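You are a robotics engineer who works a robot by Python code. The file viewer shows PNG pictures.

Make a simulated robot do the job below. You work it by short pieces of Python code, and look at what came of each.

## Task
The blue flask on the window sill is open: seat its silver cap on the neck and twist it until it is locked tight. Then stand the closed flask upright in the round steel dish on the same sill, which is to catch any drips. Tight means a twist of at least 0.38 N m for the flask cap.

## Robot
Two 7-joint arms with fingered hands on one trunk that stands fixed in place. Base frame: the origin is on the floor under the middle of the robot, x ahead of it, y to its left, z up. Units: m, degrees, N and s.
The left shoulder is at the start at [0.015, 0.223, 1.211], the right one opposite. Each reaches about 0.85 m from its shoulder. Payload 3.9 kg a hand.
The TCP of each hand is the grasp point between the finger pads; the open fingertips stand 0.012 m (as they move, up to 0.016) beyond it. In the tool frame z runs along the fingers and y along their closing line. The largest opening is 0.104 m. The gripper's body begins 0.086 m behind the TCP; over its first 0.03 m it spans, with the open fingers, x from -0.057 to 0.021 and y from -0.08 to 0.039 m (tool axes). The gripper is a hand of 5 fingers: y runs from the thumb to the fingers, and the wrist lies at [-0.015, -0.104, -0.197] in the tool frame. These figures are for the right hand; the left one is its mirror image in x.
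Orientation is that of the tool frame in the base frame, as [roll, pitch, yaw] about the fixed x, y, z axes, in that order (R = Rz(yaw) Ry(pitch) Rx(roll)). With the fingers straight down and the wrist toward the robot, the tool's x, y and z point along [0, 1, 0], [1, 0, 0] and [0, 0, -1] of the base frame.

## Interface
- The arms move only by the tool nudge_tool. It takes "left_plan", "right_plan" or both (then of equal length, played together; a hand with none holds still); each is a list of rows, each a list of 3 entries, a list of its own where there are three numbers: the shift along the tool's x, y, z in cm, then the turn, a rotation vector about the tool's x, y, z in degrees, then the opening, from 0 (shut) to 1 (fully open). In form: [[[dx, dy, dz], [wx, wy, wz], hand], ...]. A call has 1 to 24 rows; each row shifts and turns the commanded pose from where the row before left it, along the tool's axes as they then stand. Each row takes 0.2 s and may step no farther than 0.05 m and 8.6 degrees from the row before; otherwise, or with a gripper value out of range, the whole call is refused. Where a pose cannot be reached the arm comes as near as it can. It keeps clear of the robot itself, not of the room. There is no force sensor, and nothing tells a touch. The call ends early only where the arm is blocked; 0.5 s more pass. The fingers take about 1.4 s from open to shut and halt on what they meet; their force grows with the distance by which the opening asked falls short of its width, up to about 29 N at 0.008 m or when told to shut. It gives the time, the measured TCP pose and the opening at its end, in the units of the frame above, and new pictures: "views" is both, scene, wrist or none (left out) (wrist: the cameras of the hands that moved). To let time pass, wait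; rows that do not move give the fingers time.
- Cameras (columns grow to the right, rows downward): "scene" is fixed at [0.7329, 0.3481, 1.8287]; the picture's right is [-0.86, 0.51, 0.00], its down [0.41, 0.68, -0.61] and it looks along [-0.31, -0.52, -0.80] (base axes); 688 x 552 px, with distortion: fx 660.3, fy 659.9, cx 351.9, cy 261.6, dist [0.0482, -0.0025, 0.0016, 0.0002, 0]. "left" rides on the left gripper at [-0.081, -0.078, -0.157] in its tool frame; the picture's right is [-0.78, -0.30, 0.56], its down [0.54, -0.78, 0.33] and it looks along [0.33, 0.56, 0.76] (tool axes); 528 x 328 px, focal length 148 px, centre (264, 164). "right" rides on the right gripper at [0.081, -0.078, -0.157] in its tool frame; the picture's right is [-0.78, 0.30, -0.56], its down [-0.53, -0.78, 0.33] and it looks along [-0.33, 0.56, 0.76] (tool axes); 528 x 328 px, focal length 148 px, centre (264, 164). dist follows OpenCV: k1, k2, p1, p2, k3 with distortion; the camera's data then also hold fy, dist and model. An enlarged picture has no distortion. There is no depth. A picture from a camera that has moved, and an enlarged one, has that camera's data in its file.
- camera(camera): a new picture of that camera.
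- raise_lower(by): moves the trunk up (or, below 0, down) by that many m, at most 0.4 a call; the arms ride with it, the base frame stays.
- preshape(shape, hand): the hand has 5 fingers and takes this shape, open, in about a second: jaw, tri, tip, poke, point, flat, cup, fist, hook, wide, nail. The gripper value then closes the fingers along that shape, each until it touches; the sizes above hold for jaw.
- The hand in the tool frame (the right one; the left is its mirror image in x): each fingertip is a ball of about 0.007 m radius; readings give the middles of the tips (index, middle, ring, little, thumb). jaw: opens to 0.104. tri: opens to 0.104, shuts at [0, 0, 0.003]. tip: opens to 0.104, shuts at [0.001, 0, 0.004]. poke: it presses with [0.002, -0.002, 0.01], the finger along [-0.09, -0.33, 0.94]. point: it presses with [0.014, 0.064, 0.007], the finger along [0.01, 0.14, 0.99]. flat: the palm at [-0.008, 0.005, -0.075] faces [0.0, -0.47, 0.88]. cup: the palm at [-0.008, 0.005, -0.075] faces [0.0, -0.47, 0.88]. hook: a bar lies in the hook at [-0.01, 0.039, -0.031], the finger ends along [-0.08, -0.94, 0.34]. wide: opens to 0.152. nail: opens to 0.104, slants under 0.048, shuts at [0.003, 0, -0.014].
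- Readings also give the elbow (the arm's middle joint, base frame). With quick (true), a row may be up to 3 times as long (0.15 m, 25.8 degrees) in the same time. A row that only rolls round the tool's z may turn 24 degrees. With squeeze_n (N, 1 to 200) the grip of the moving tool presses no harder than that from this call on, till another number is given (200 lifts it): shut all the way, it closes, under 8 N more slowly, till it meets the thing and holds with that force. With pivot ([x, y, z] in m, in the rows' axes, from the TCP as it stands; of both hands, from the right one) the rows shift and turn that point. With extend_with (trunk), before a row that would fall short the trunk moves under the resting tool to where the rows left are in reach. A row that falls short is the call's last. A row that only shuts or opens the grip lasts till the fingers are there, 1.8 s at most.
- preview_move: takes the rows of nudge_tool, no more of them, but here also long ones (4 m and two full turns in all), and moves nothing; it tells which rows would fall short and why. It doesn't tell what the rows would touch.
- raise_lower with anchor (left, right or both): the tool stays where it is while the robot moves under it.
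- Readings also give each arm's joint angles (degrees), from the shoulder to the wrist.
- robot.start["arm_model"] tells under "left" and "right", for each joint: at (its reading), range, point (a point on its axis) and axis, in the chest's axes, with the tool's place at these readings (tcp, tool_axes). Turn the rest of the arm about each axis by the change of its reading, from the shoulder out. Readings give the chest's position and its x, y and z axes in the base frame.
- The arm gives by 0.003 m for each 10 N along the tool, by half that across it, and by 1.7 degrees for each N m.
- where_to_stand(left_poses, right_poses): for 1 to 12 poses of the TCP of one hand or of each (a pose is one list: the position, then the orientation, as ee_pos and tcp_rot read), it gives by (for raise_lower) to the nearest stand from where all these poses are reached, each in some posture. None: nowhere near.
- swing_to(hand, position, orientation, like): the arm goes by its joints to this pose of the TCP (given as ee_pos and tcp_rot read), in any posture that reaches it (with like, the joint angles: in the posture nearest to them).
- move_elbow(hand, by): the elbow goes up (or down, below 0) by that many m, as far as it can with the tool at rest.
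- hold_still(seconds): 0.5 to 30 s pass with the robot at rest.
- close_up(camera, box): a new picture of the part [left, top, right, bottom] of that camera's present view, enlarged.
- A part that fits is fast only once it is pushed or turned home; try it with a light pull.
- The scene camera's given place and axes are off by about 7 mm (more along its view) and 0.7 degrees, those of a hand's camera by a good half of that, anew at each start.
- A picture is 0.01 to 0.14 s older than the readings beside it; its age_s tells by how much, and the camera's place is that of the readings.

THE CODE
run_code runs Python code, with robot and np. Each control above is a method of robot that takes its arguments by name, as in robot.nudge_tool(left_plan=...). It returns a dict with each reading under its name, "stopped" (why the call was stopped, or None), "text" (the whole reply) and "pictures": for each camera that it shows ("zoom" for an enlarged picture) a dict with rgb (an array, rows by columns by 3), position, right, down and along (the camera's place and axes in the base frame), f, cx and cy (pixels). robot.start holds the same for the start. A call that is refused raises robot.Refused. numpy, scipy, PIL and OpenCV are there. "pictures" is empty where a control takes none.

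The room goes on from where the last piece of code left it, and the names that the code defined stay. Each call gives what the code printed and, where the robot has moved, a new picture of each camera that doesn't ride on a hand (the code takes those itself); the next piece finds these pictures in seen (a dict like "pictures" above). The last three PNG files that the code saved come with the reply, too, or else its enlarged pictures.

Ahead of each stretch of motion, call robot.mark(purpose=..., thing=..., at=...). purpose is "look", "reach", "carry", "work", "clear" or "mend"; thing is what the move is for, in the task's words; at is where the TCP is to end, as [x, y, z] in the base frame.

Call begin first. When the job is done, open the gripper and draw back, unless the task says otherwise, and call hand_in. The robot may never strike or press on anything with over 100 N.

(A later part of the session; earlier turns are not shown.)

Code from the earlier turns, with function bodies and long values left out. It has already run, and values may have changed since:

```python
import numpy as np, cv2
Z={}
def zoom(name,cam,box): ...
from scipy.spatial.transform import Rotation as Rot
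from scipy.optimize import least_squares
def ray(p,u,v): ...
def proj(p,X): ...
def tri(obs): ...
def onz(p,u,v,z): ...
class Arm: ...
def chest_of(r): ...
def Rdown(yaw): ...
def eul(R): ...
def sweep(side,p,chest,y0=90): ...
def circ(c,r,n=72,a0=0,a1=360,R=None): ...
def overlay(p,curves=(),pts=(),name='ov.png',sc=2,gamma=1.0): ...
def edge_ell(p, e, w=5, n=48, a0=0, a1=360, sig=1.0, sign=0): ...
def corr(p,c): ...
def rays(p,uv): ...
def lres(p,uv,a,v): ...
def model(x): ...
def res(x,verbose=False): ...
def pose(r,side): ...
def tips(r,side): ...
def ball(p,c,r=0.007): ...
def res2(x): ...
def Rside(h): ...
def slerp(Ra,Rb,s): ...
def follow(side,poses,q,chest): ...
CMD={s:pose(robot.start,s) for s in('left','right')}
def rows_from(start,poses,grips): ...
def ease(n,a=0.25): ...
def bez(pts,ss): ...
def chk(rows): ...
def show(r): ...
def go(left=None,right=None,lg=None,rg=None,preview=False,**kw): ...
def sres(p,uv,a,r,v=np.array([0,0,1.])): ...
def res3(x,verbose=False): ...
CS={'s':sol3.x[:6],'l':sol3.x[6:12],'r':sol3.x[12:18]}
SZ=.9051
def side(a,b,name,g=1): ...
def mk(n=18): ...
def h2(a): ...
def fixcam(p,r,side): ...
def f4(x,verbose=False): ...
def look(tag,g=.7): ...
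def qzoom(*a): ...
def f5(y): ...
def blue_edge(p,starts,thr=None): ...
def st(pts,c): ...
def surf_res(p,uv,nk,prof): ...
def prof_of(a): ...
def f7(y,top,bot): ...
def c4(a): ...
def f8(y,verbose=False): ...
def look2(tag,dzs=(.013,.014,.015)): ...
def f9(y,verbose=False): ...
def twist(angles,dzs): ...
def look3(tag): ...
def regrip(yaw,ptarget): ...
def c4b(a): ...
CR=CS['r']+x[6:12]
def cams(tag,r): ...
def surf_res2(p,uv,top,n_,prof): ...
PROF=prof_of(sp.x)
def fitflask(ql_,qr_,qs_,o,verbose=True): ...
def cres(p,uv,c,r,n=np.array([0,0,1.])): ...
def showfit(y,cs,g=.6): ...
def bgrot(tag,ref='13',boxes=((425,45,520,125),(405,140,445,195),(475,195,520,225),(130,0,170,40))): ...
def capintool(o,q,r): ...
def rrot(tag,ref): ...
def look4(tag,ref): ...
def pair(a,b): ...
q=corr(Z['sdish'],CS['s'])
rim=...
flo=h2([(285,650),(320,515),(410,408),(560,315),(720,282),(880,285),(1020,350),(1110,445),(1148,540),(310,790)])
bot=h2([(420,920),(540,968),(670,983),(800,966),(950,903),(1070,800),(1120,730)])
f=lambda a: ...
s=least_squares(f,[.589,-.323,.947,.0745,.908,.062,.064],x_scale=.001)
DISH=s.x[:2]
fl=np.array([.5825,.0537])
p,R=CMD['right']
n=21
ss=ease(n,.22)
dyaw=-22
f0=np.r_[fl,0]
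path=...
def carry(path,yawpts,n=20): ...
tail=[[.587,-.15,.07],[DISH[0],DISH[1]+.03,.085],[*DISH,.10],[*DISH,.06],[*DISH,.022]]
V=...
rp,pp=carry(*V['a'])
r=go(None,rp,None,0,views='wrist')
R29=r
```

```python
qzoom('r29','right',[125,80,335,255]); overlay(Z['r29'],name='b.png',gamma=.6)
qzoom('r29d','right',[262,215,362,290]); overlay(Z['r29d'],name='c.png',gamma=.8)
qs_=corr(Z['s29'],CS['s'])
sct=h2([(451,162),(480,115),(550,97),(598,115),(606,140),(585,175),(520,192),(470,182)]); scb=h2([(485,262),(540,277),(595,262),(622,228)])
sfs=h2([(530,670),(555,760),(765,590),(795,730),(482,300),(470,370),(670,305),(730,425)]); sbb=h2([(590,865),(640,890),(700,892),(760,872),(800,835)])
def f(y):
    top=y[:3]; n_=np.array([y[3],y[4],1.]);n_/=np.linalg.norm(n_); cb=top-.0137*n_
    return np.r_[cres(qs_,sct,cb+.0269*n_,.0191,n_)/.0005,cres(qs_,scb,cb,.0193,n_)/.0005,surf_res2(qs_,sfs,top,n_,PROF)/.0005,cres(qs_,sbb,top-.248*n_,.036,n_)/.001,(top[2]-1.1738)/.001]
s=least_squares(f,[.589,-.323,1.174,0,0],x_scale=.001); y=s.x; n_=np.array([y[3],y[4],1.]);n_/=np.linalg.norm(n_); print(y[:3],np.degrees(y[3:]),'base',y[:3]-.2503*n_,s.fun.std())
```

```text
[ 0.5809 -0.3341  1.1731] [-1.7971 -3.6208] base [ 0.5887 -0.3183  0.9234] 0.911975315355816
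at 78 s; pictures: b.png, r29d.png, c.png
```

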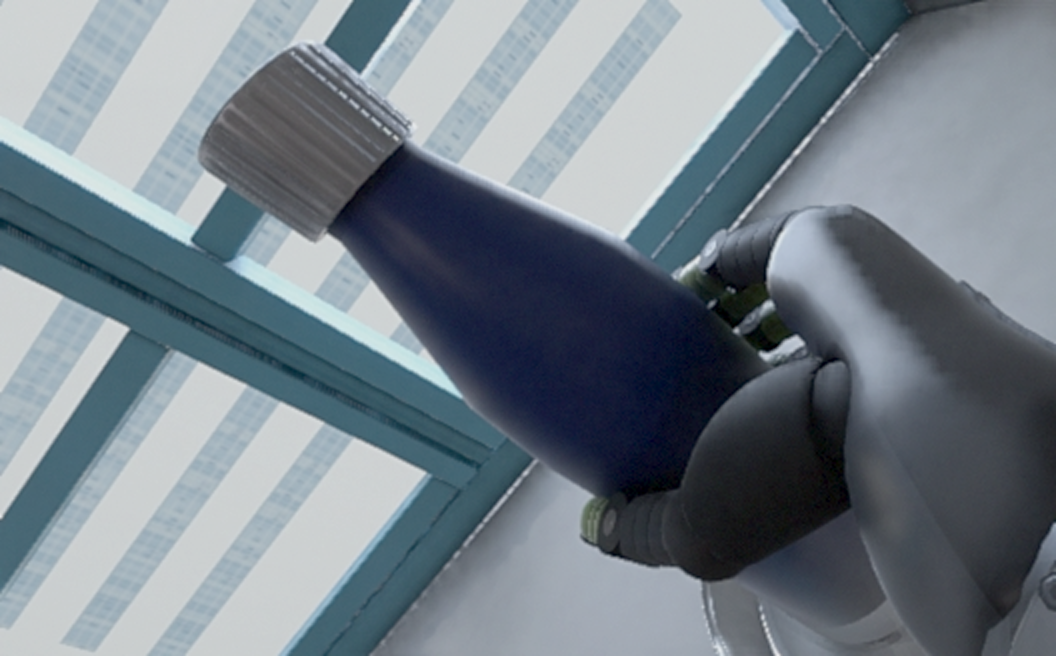

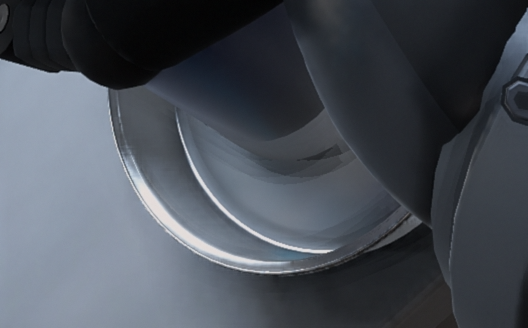

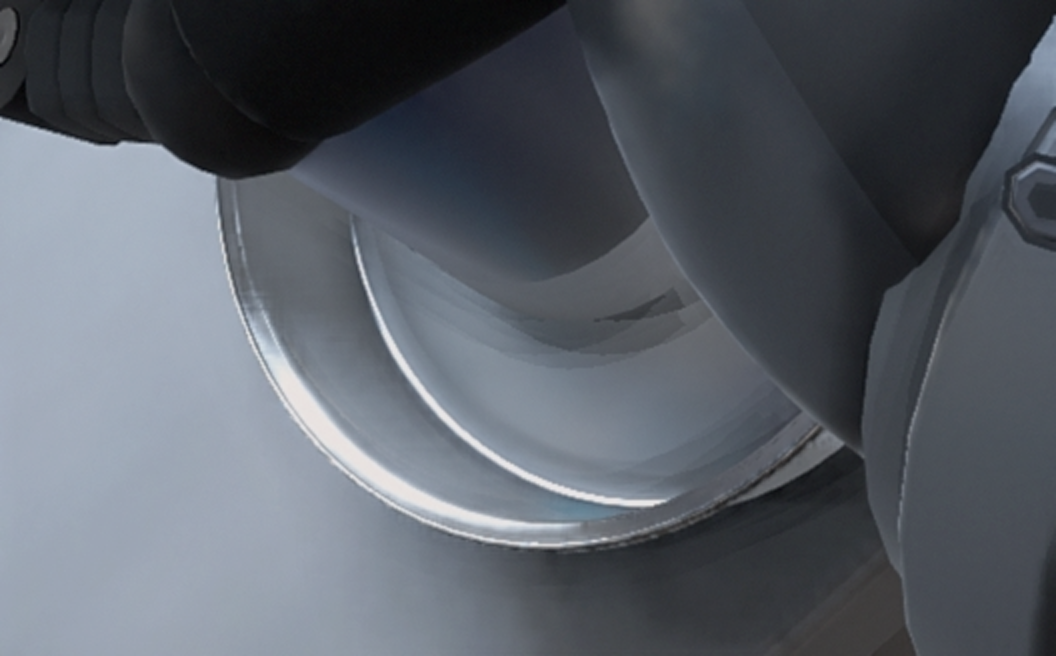

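```python
qr_=corr(fixcam(Z['r29'],R29,'right'),CR)
rt=h2([(199,158),(214,115),(255,70),(303,43)]); rs=h2([(230,187),(290,227),(350,68),(400,108)]); rf=h2([(470,168),(560,210),(680,278),(740,335),(370,285),(420,350),(540,460)])
def f2(y):
    top=y[:3]; n_=np.array([y[3],y[4],1.]);n_/=np.linalg.norm(n_); cb=top-.0137*n_; b=corr(qr_,np.r_[y[5:8],0,0,0])
    return np.r_[f(y)[:-1],cres(b,rt,cb+.0269*n_,.0191,n_)/.0005,sres(b,rs,cb,.0195,n_)/.0005,surf_res2(b,rf,top,n_,PROF)/.0005,y[5:8]/.0015]
s=least_squares(f2,np.r_[y[:5],0,0,0],x_scale=.001); y=s.x; n_=np.array([y[3],y[4],1.]);n_/=np.linalg.norm(n_); base=y[:3]-.2503*n_
print(y[:3],np.degrees(y[3:5]),'base',base,y[5:],s.fun.std())
rv=Rot.align_vectors([[0,0,1.]],[n_])[0].as_rotvec(); p,R=CMD['right']
tgt=np.r_[DISH,SZ+.002]; rp=[]
for a,b in zip([.3,.65,.9,1,1,1],[.1,.3,.52,.72,.88,1]):
    Q=Rot.from_rotvec(rv*a).as_matrix(); c=base+(tgt-base)*[a,a,b]; rp.append((c+Q@(p-base),Q@R))
print(rp[-1][0]); r=go(None,rp,None,0,preview=True)
```

```text
[ 0.5807 -0.335   1.1723] [-1.8077 -3.7584] base [ 0.5886 -0.3186  0.9226] [ 0.0015  0.0015 -0.0031] 1.0994760649432198
[ 0.5972 -0.318   1.0342]
{'right_plan': (np.float64(0.38), np.float64(1.46), 6)}
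every row is in reach
right fingertips at the last pose, as now bent (base frame): [[0.625, -0.343, 1.036], [0.624, -0.346, 1.019], [0.621, -0.351, 1.004], [0.611, -0.36, 0.991], [0.57, -0.29, 1.03]]
at 78 s; pictures: scene
```

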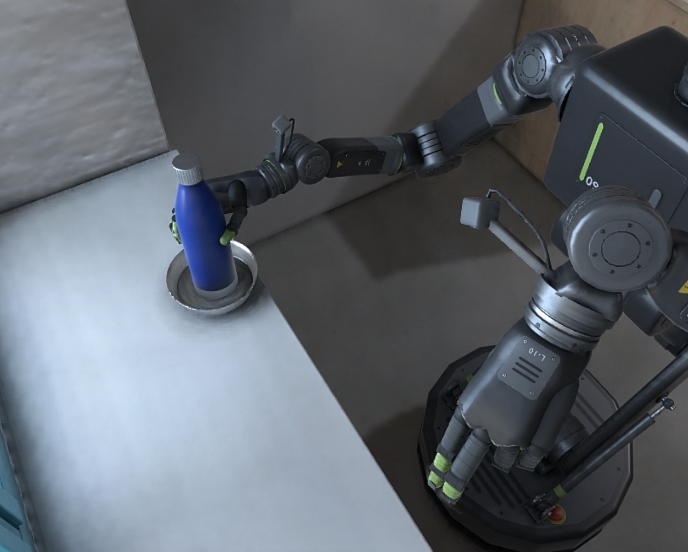

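```python
tgt=np.r_[DISH,SZ]; rp=[]
for a,b in zip([.3,.65,.9,1,1,1],[.1,.3,.52,.72,.88,1]):
    Q=Rot.from_rotvec(rv*a).as_matrix(); c=base+(tgt-base)*[a,a,b]; rp.append((c+Q@(p-base),Q@R))
robot.mark(purpose='carry',thing='closed blue flask into the round steel dish',at=[float(a) for a in rp[-1][0]])
r=go(None,rp,None,0); R30=r
qzoom('s30','scene',[115,135,315,335]); overlay(Z['s30'],name='a.png',gamma=.8)
qzoom('r30d','right',[262,215,362,290]); overlay(Z['r30d'],name='c.png',gamma=.8)
q=corr(Z['s30'],CS['s']); overlay(q,[circ([*DISH,SZ+.003+h],rr,n=48) for h,rr in((.002,.036),(.15,.036),(.2503-.0137+.0269,.0191))],name='a.png',gamma=.8)
```

```text
{'right_plan': (np.float64(0.42), np.float64(1.46), 6)}
stopped None t 79.8
left [0.4991, 0.2097, 1.2509] [179.9, -0.2, 110.0] w 0.1004 err mm [-0.9 -0.3  0.9] deg [ 0.22 -0.03 -0.  ] q [124.1, 40.9, -91.7, 96.2, 81.1, -97.0, 71.2]
right [0.5939, -0.3164, 1.0422] [162.7, -82.8, 62.1] w 0.0539 err mm [-3.3  1.6 10. ] deg [ 0.37 -1.96 -0.03] q [13.9, 29.1, 4.0, 101.2, -139.0, 29.4, -105.6]
at 80 s; pictures: scene, r30d.png, c.png, a.png
```

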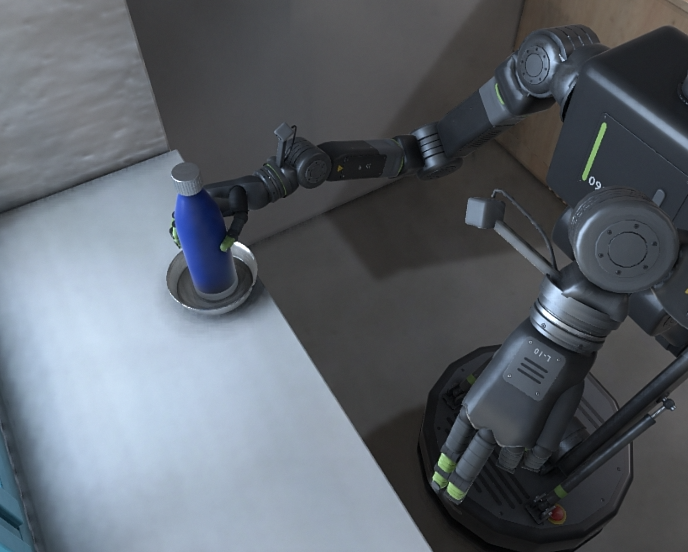

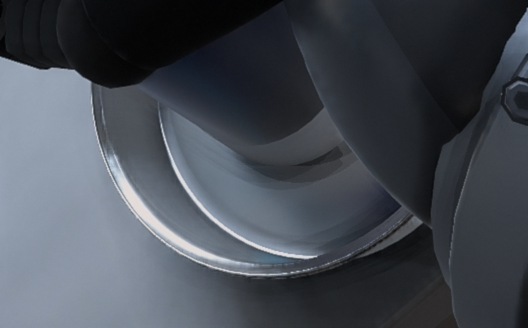

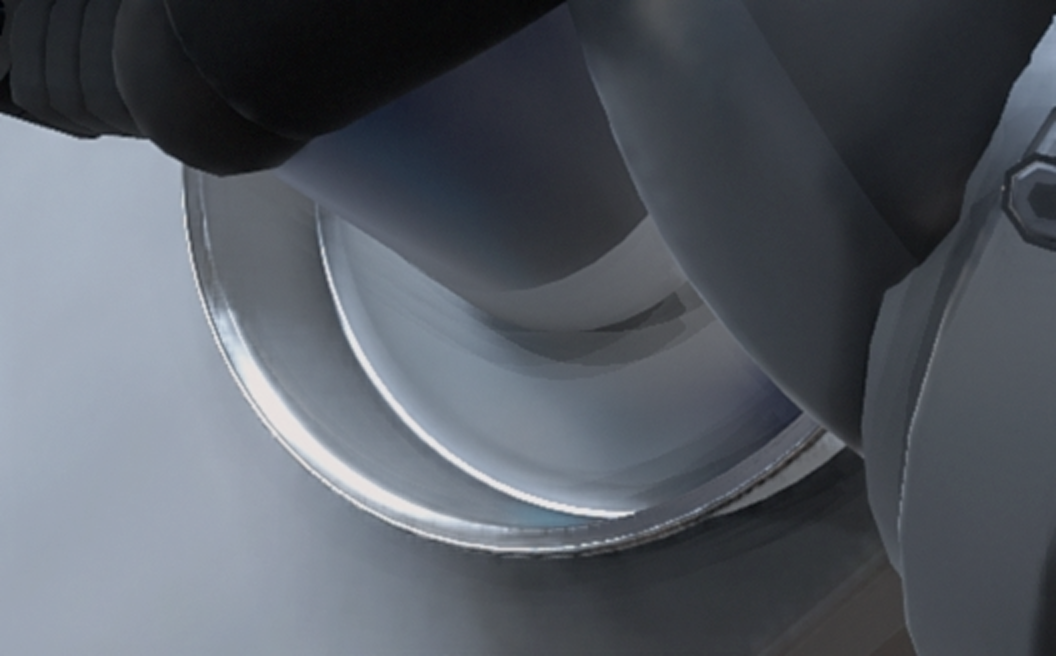

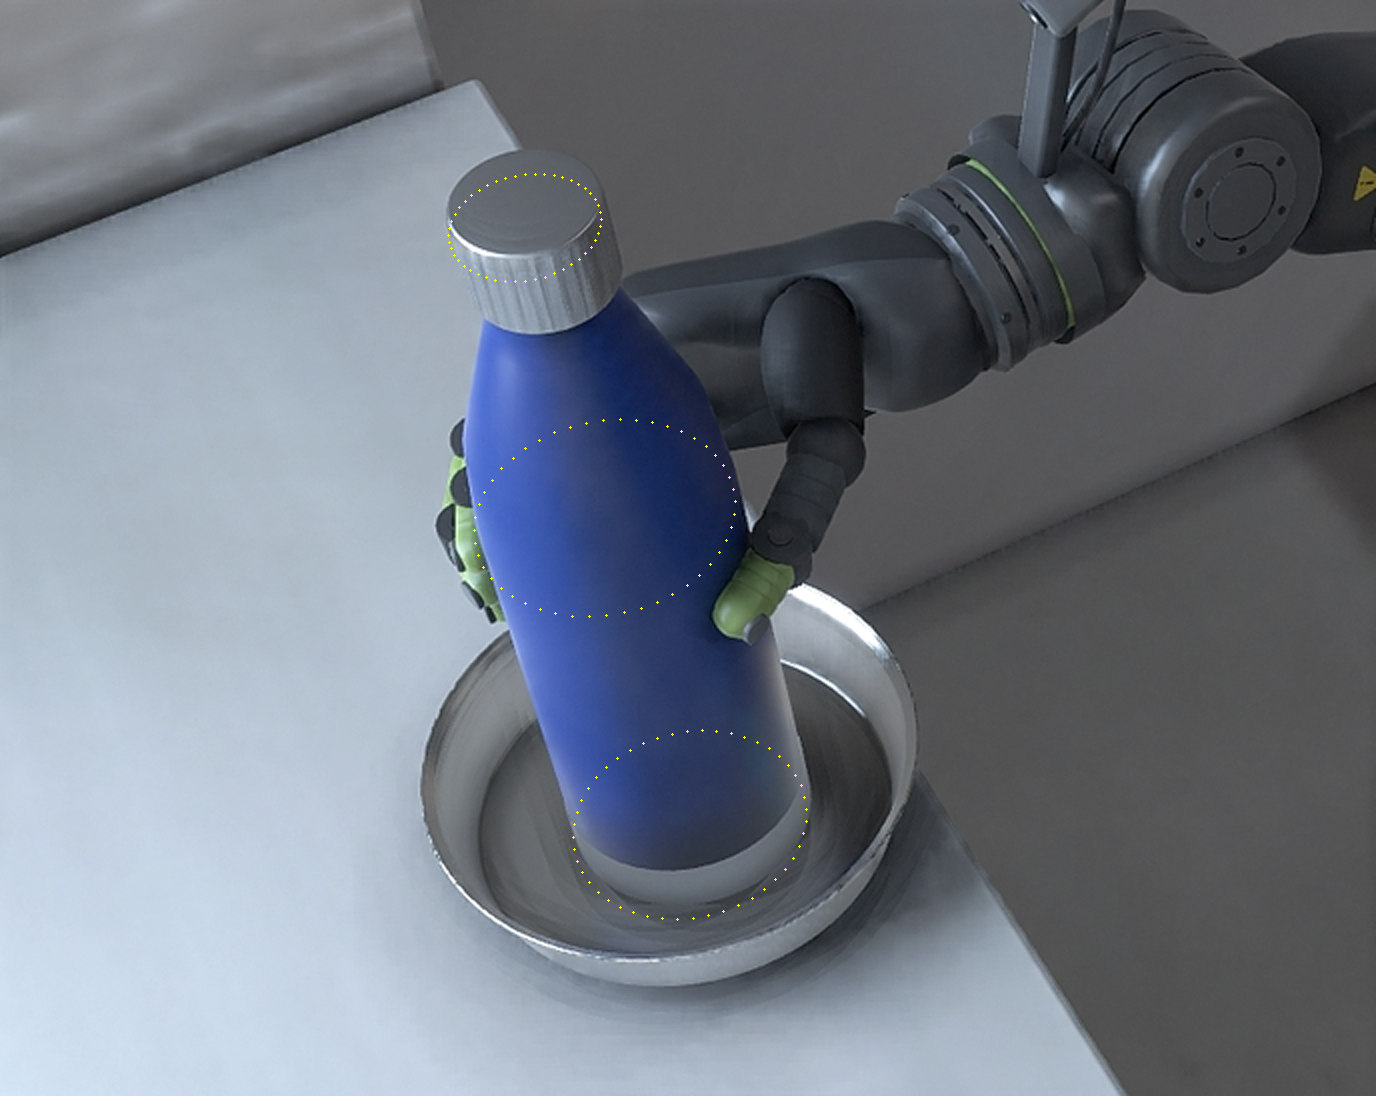

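```python
p,R=CMD['right']; p2=p+[-.001,0,.008]
robot.mark(purpose='clear',thing='blue flask in the steel dish',at=[float(a) for a in p2])
r=go(None,[(p+(p2-p)*.65,R),(p2,R),(p2,R)],None,[0,0,0]); R31=r
assert abs(r['right_ee_pos'][2]-p2[2])<.005
r=go(None,[(p2,R)],None,[1]); R32=r; print(r['right_fingertips'])
qzoom('s32','scene',[115,135,315,335])
q=corr(Z['s32'],CS['s']); overlay(q,[circ([*DISH,.9157+h],rr,n=48) for h,rr in((.002,.036),(.15,.036),(.2503-.0137+.0269,.0191))],name='a.png',gamma=.8)
r=robot.camera(camera='right'); overlay(r['pictures']['right'],name='b.png',gamma=.7)
```

```text
{'right_plan': (np.float64(0.52), np.float64(0.0), 3)}
stopped None t 80.6
left [0.5006, 0.2094, 1.2503] [179.9, -0.1, 110.1] w 0.1004 err mm [ 0.6 -0.6  0.3] deg [ 0.13 -0.06  0.1 ] q [124.1, 41.0, -91.7, 96.2, 81.1, -97.0, 71.2]
right [0.5937, -0.3174, 1.0442] [168.9, -82.4, 55.9] w 0.0537 err mm [-2.5  0.6  4. ] deg [ 0.44 -1.07 -0.09] q [14.1, 29.1, 4.3, 101.8, -139.4, 31.0, -104.8]
{'right_plan': (np.float64(0.0), np.float64(0.0), 1)}
stopped None t 85.8
left [0.5009, 0.2078, 1.2508] [179.9, -0.2, 110.1] w 0.1004 err mm [ 0.9 -2.2  0.8] deg [ 0.22 -0.03  0.1 ] q [124.1, 40.9, -91.6, 96.2, 81.2, -97.0, 71.2]
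right [0.5947, -0.3189, 1.0376] [175.2, -82.1, 49.6] w 0.0971 err mm [-1.5 -0.9 -2.6] deg [ 0.72 -0.22 -0.15] q [13.9, 29.1, 4.3, 101.5, -139.4, 31.2, -104.8]
[[0.0063, 0.0549, 0.004], [-0.0106, 0.0585, 0.004], [-0.027, 0.0597, 0.0004], [-0.0424, 0.0564, -0.0177], [0.0009, -0.0598, 0.0009]]
at 88 s; pictures: scene, s32.png, a.png, b.png
```

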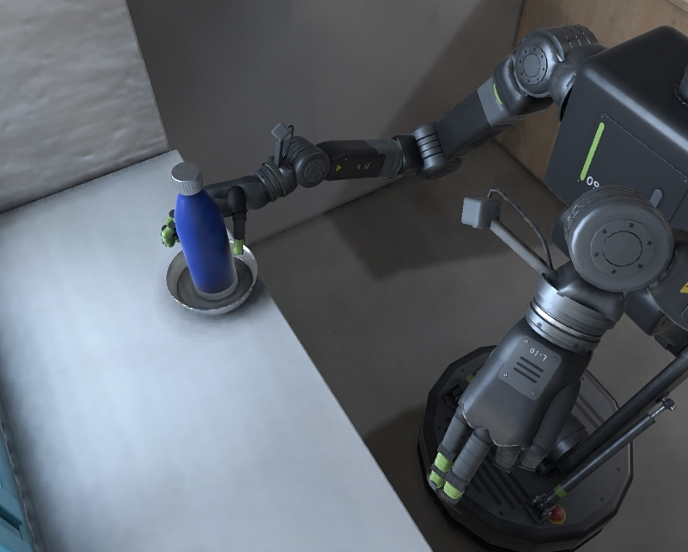

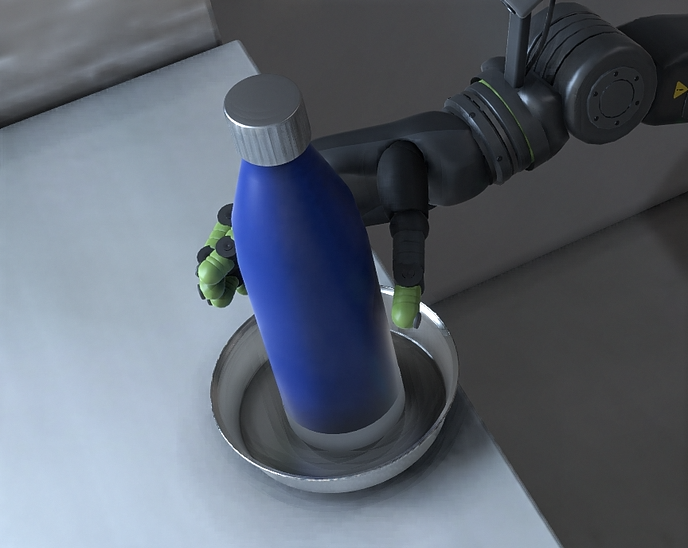

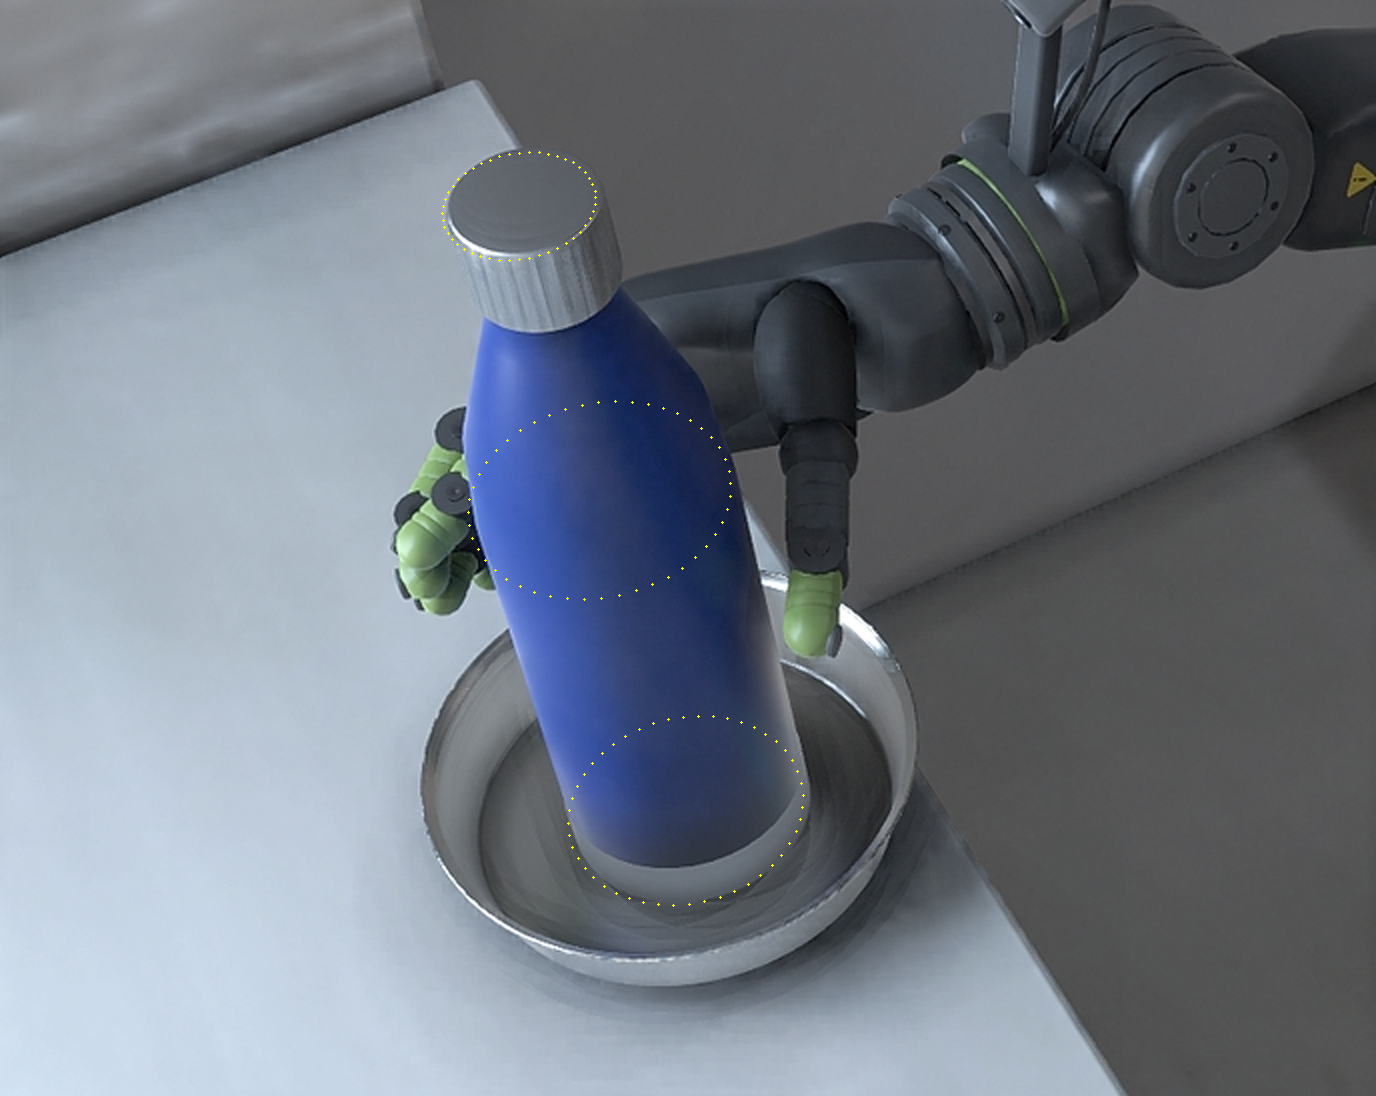

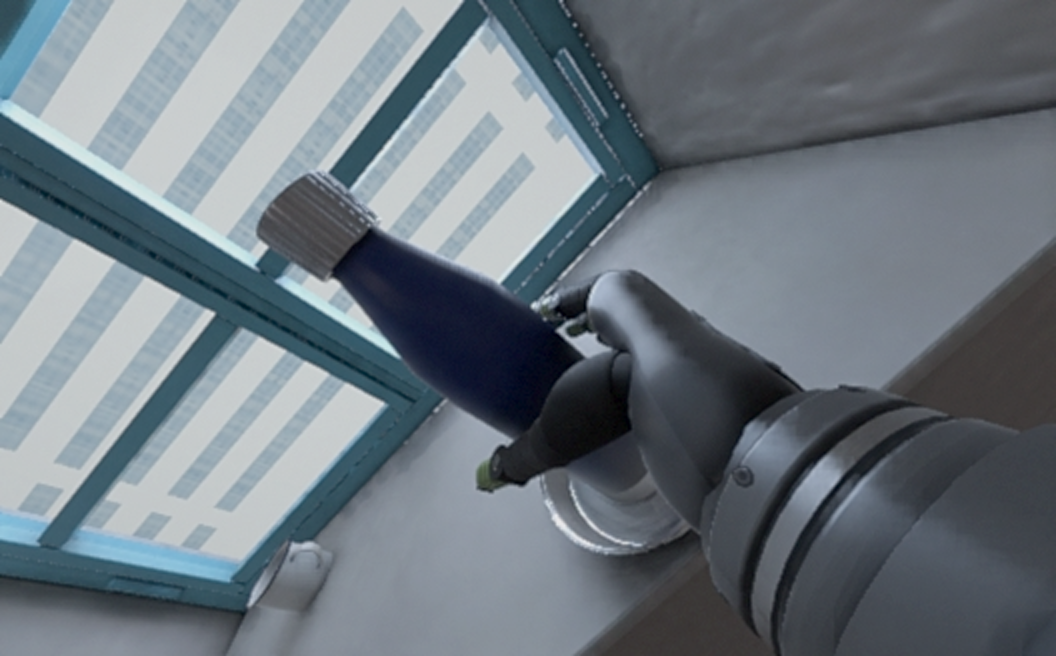

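```python
p,R=CMD['right']; n=7; ss=ease(n,.3); z=R[:,2]
pe=p-.14*z+[0,0,.035]; pr=bez([p,p-.08*z,pe],ss)
rp=[(a,R) for a in pr]
r=go(None,rp,None,1,preview=True)
assert 'every row is in reach' in r['text']
robot.mark(purpose='clear',thing='blue flask in the steel dish',at=[float(a) for a in pe])
r=go(None,rp,None,1,views='wrist'); R33=r
overlay(r['pictures']['right'],name='b.png',gamma=.7)
qzoom('s33','scene',[115,135,315,335])
q=corr(Z['s33'],CS['s']); overlay(q,[circ([*DISH,.9157+h],rr,n=48) for h,rr in((.002,.036),(.2503-.0137+.0269,.0191))]+[circ([*DISH,.9459],.0748)],name='a.png',gamma=.8)
r=robot.camera(camera='left'); overlay(r['pictures']['left'],name='c.png',gamma=.8)
```

```text
{'right_plan': (np.float64(2.89), np.float64(0.0), 7)}
every row is in reach
right fingertips at the last pose, as now bent (base frame): [[0.538, -0.454, 1.097], [0.539, -0.458, 1.08], [0.535, -0.463, 1.065], [0.518, -0.475, 1.052], [0.454, -0.374, 1.09]]
{'right_plan': (np.float64(2.89), np.float64(0.0), 7)}
stopped None t 93.0
left [0.5005, 0.2068, 1.2514] [179.8, -0.2, 110.1] w 0.1004 err mm [ 0.5 -3.2  1.4] deg [ 0.26 -0.12  0.1 ] q [124.2, 40.9, -91.6, 96.1, 81.2, -97.1, 71.2]
right [0.4936, -0.4175, 1.0882] [175.2, -82.1, 49.6] w 0.0971 err mm [-4.4 -1.8 -7.7] deg [ 0.72 -0.22 -0.15] q [-8.7, 47.3, 24.7, 112.1, -114.2, 29.4, -107.8]
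at 96 s; pictures: scene, s33.png, a.png, c.png
```

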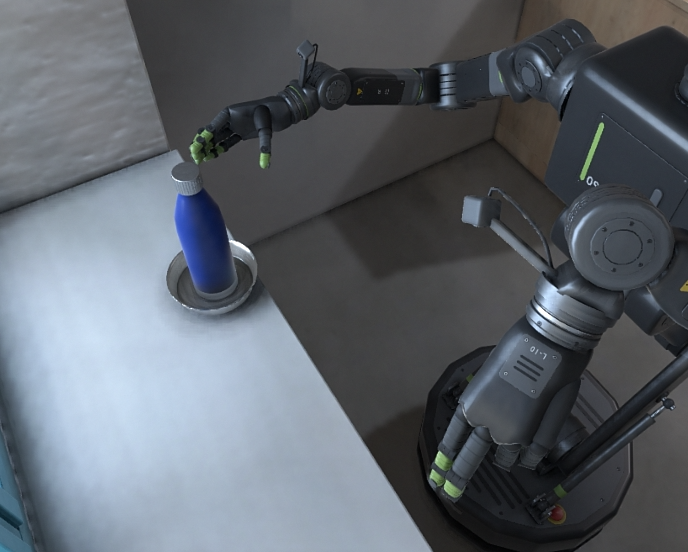

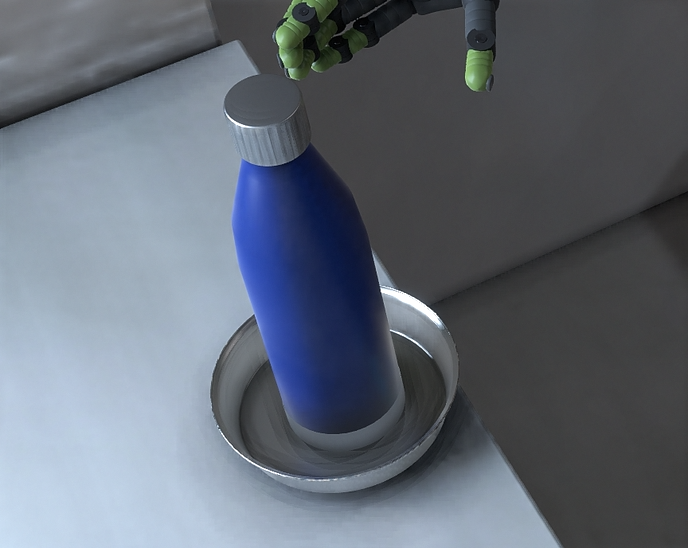

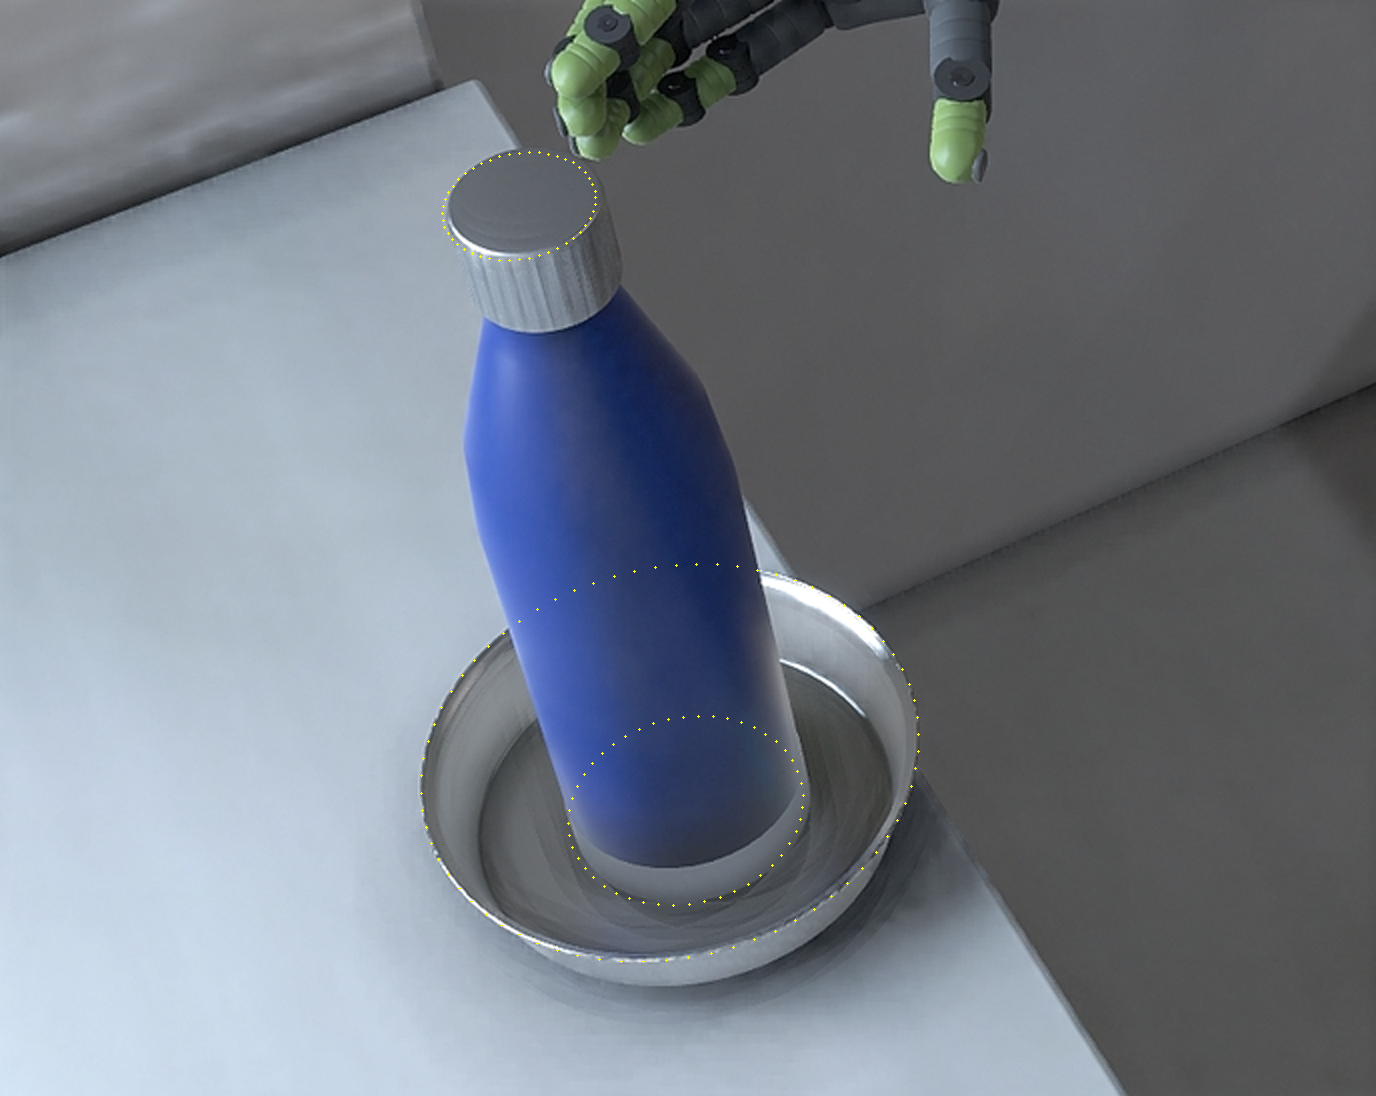

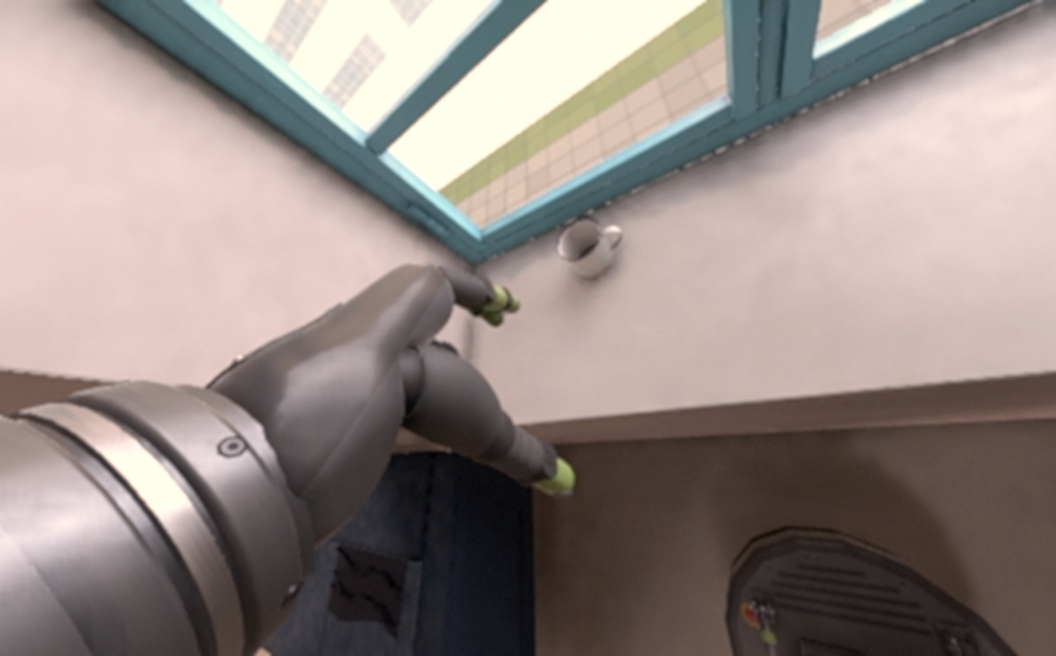

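```python
print(R33['text'])
qzoom('s34','scene',[115,135,315,335]); qzoom('r34','right',[130,90,400,300])
def shift(a,b,box):
    x0_,y0_,x1,y1=box; A=cv2.cvtColor(Z[a]['rgb'],cv2.COLOR_RGB2GRAY).astype(np.float32);B=cv2.cvtColor(Z[b]['rgb'],cv2.COLOR_RGB2GRAY).astype(np.float32)
    cc,W=cv2.findTransformECC(A[y0_:y1,x0_:x1],B,np.array([[1,0,x0_],[0,1,y0_]],np.float32),cv2.MOTION_TRANSLATION,(3,50,1e-5),None,3); return round(cc,3),W[:,2]-[x0_,y0_]
for a,b in(('s32','s33'),('s33','s34')): print(a,b,shift(a,b,(215,95,295,175)))
overlay(Z['r34'],name='a.png',gamma=.7)
```

```text
clock: 93.0
left_ee_pos: [0.5005, 0.2068, 1.2514]
left_tcp_rot: [179.8, -0.2, 110.1]
left_width: 0.1004
left_shape: tri
left_fingertips: [[-0.0085, 0.059, 0.0032], [0.0105, 0.0589, 0.0039], [0.025, -0.007, -0.0567], [0.0358, -0.0084, -0.0622], [0.0001, -0.0597, 0.0018]]
left_joint angles: [124.2, 40.9, -91.6, 96.1, 81.2, -97.1, 71.2]
left_elbow: [0.2322, 0.4225, 1.3537]
right_ee_pos: [0.4936, -0.4175, 1.0882]
right_tcp_rot: [175.2, -82.1, 49.6]
right_width: 0.0971
right_shape: jaw
right_fingertips: [[0.0063, 0.0574, 0.0038], [-0.0106, 0.0585, 0.004], [-0.0271, 0.0592, 0.0003], [-0.0428, 0.056, -0.018], [0.0009, -0.0598, 0.0009]]
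right_joint angles: [-8.7, 47.3, 24.7, 112.1, -114.2, 29.4, -107.8]
right_elbow: [-0.0039, -0.469, 0.9943]
right joints allow a turn about the tool's z of: [360.0, -10.0]
trunk travel left (down, up): [-0.325, 0.066]
chest position: [-0.0248, -0.001, 1.2106]
chest axes: [[0.9998, 0.0, -0.0179], [0.0, 1.0, 0.0009], [0.0179, -0.0009, 0.9998]]
s32 s33 (1.0, array([-0.0449, -0.005 ]))
s33 s34 (1.0, array([-0.0225, -0.0095]))
at 99 s; pictures: s34.png, r34.png, a.png
```

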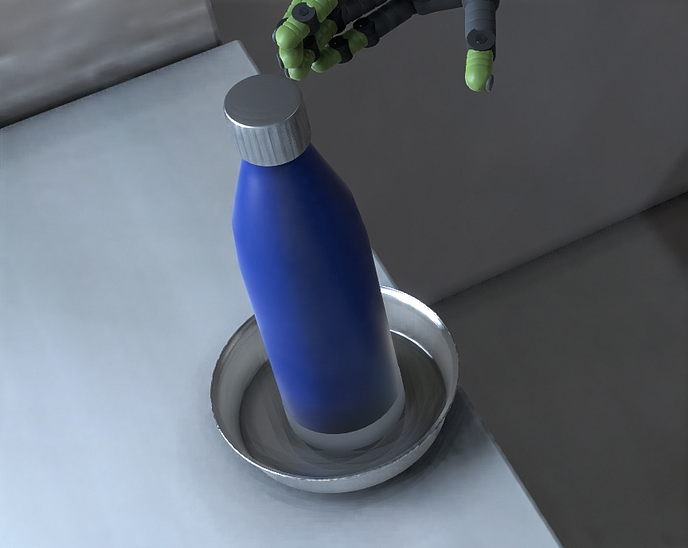

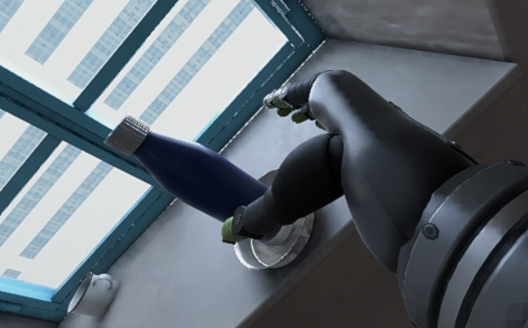

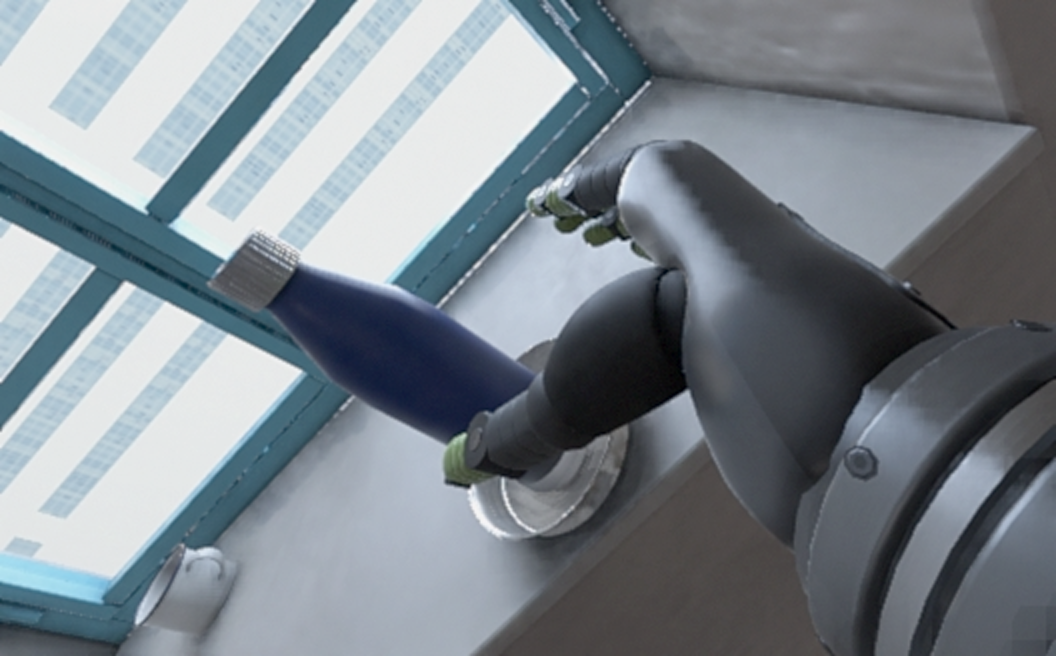

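Request:
hand_in()

```text
Handed in.
```

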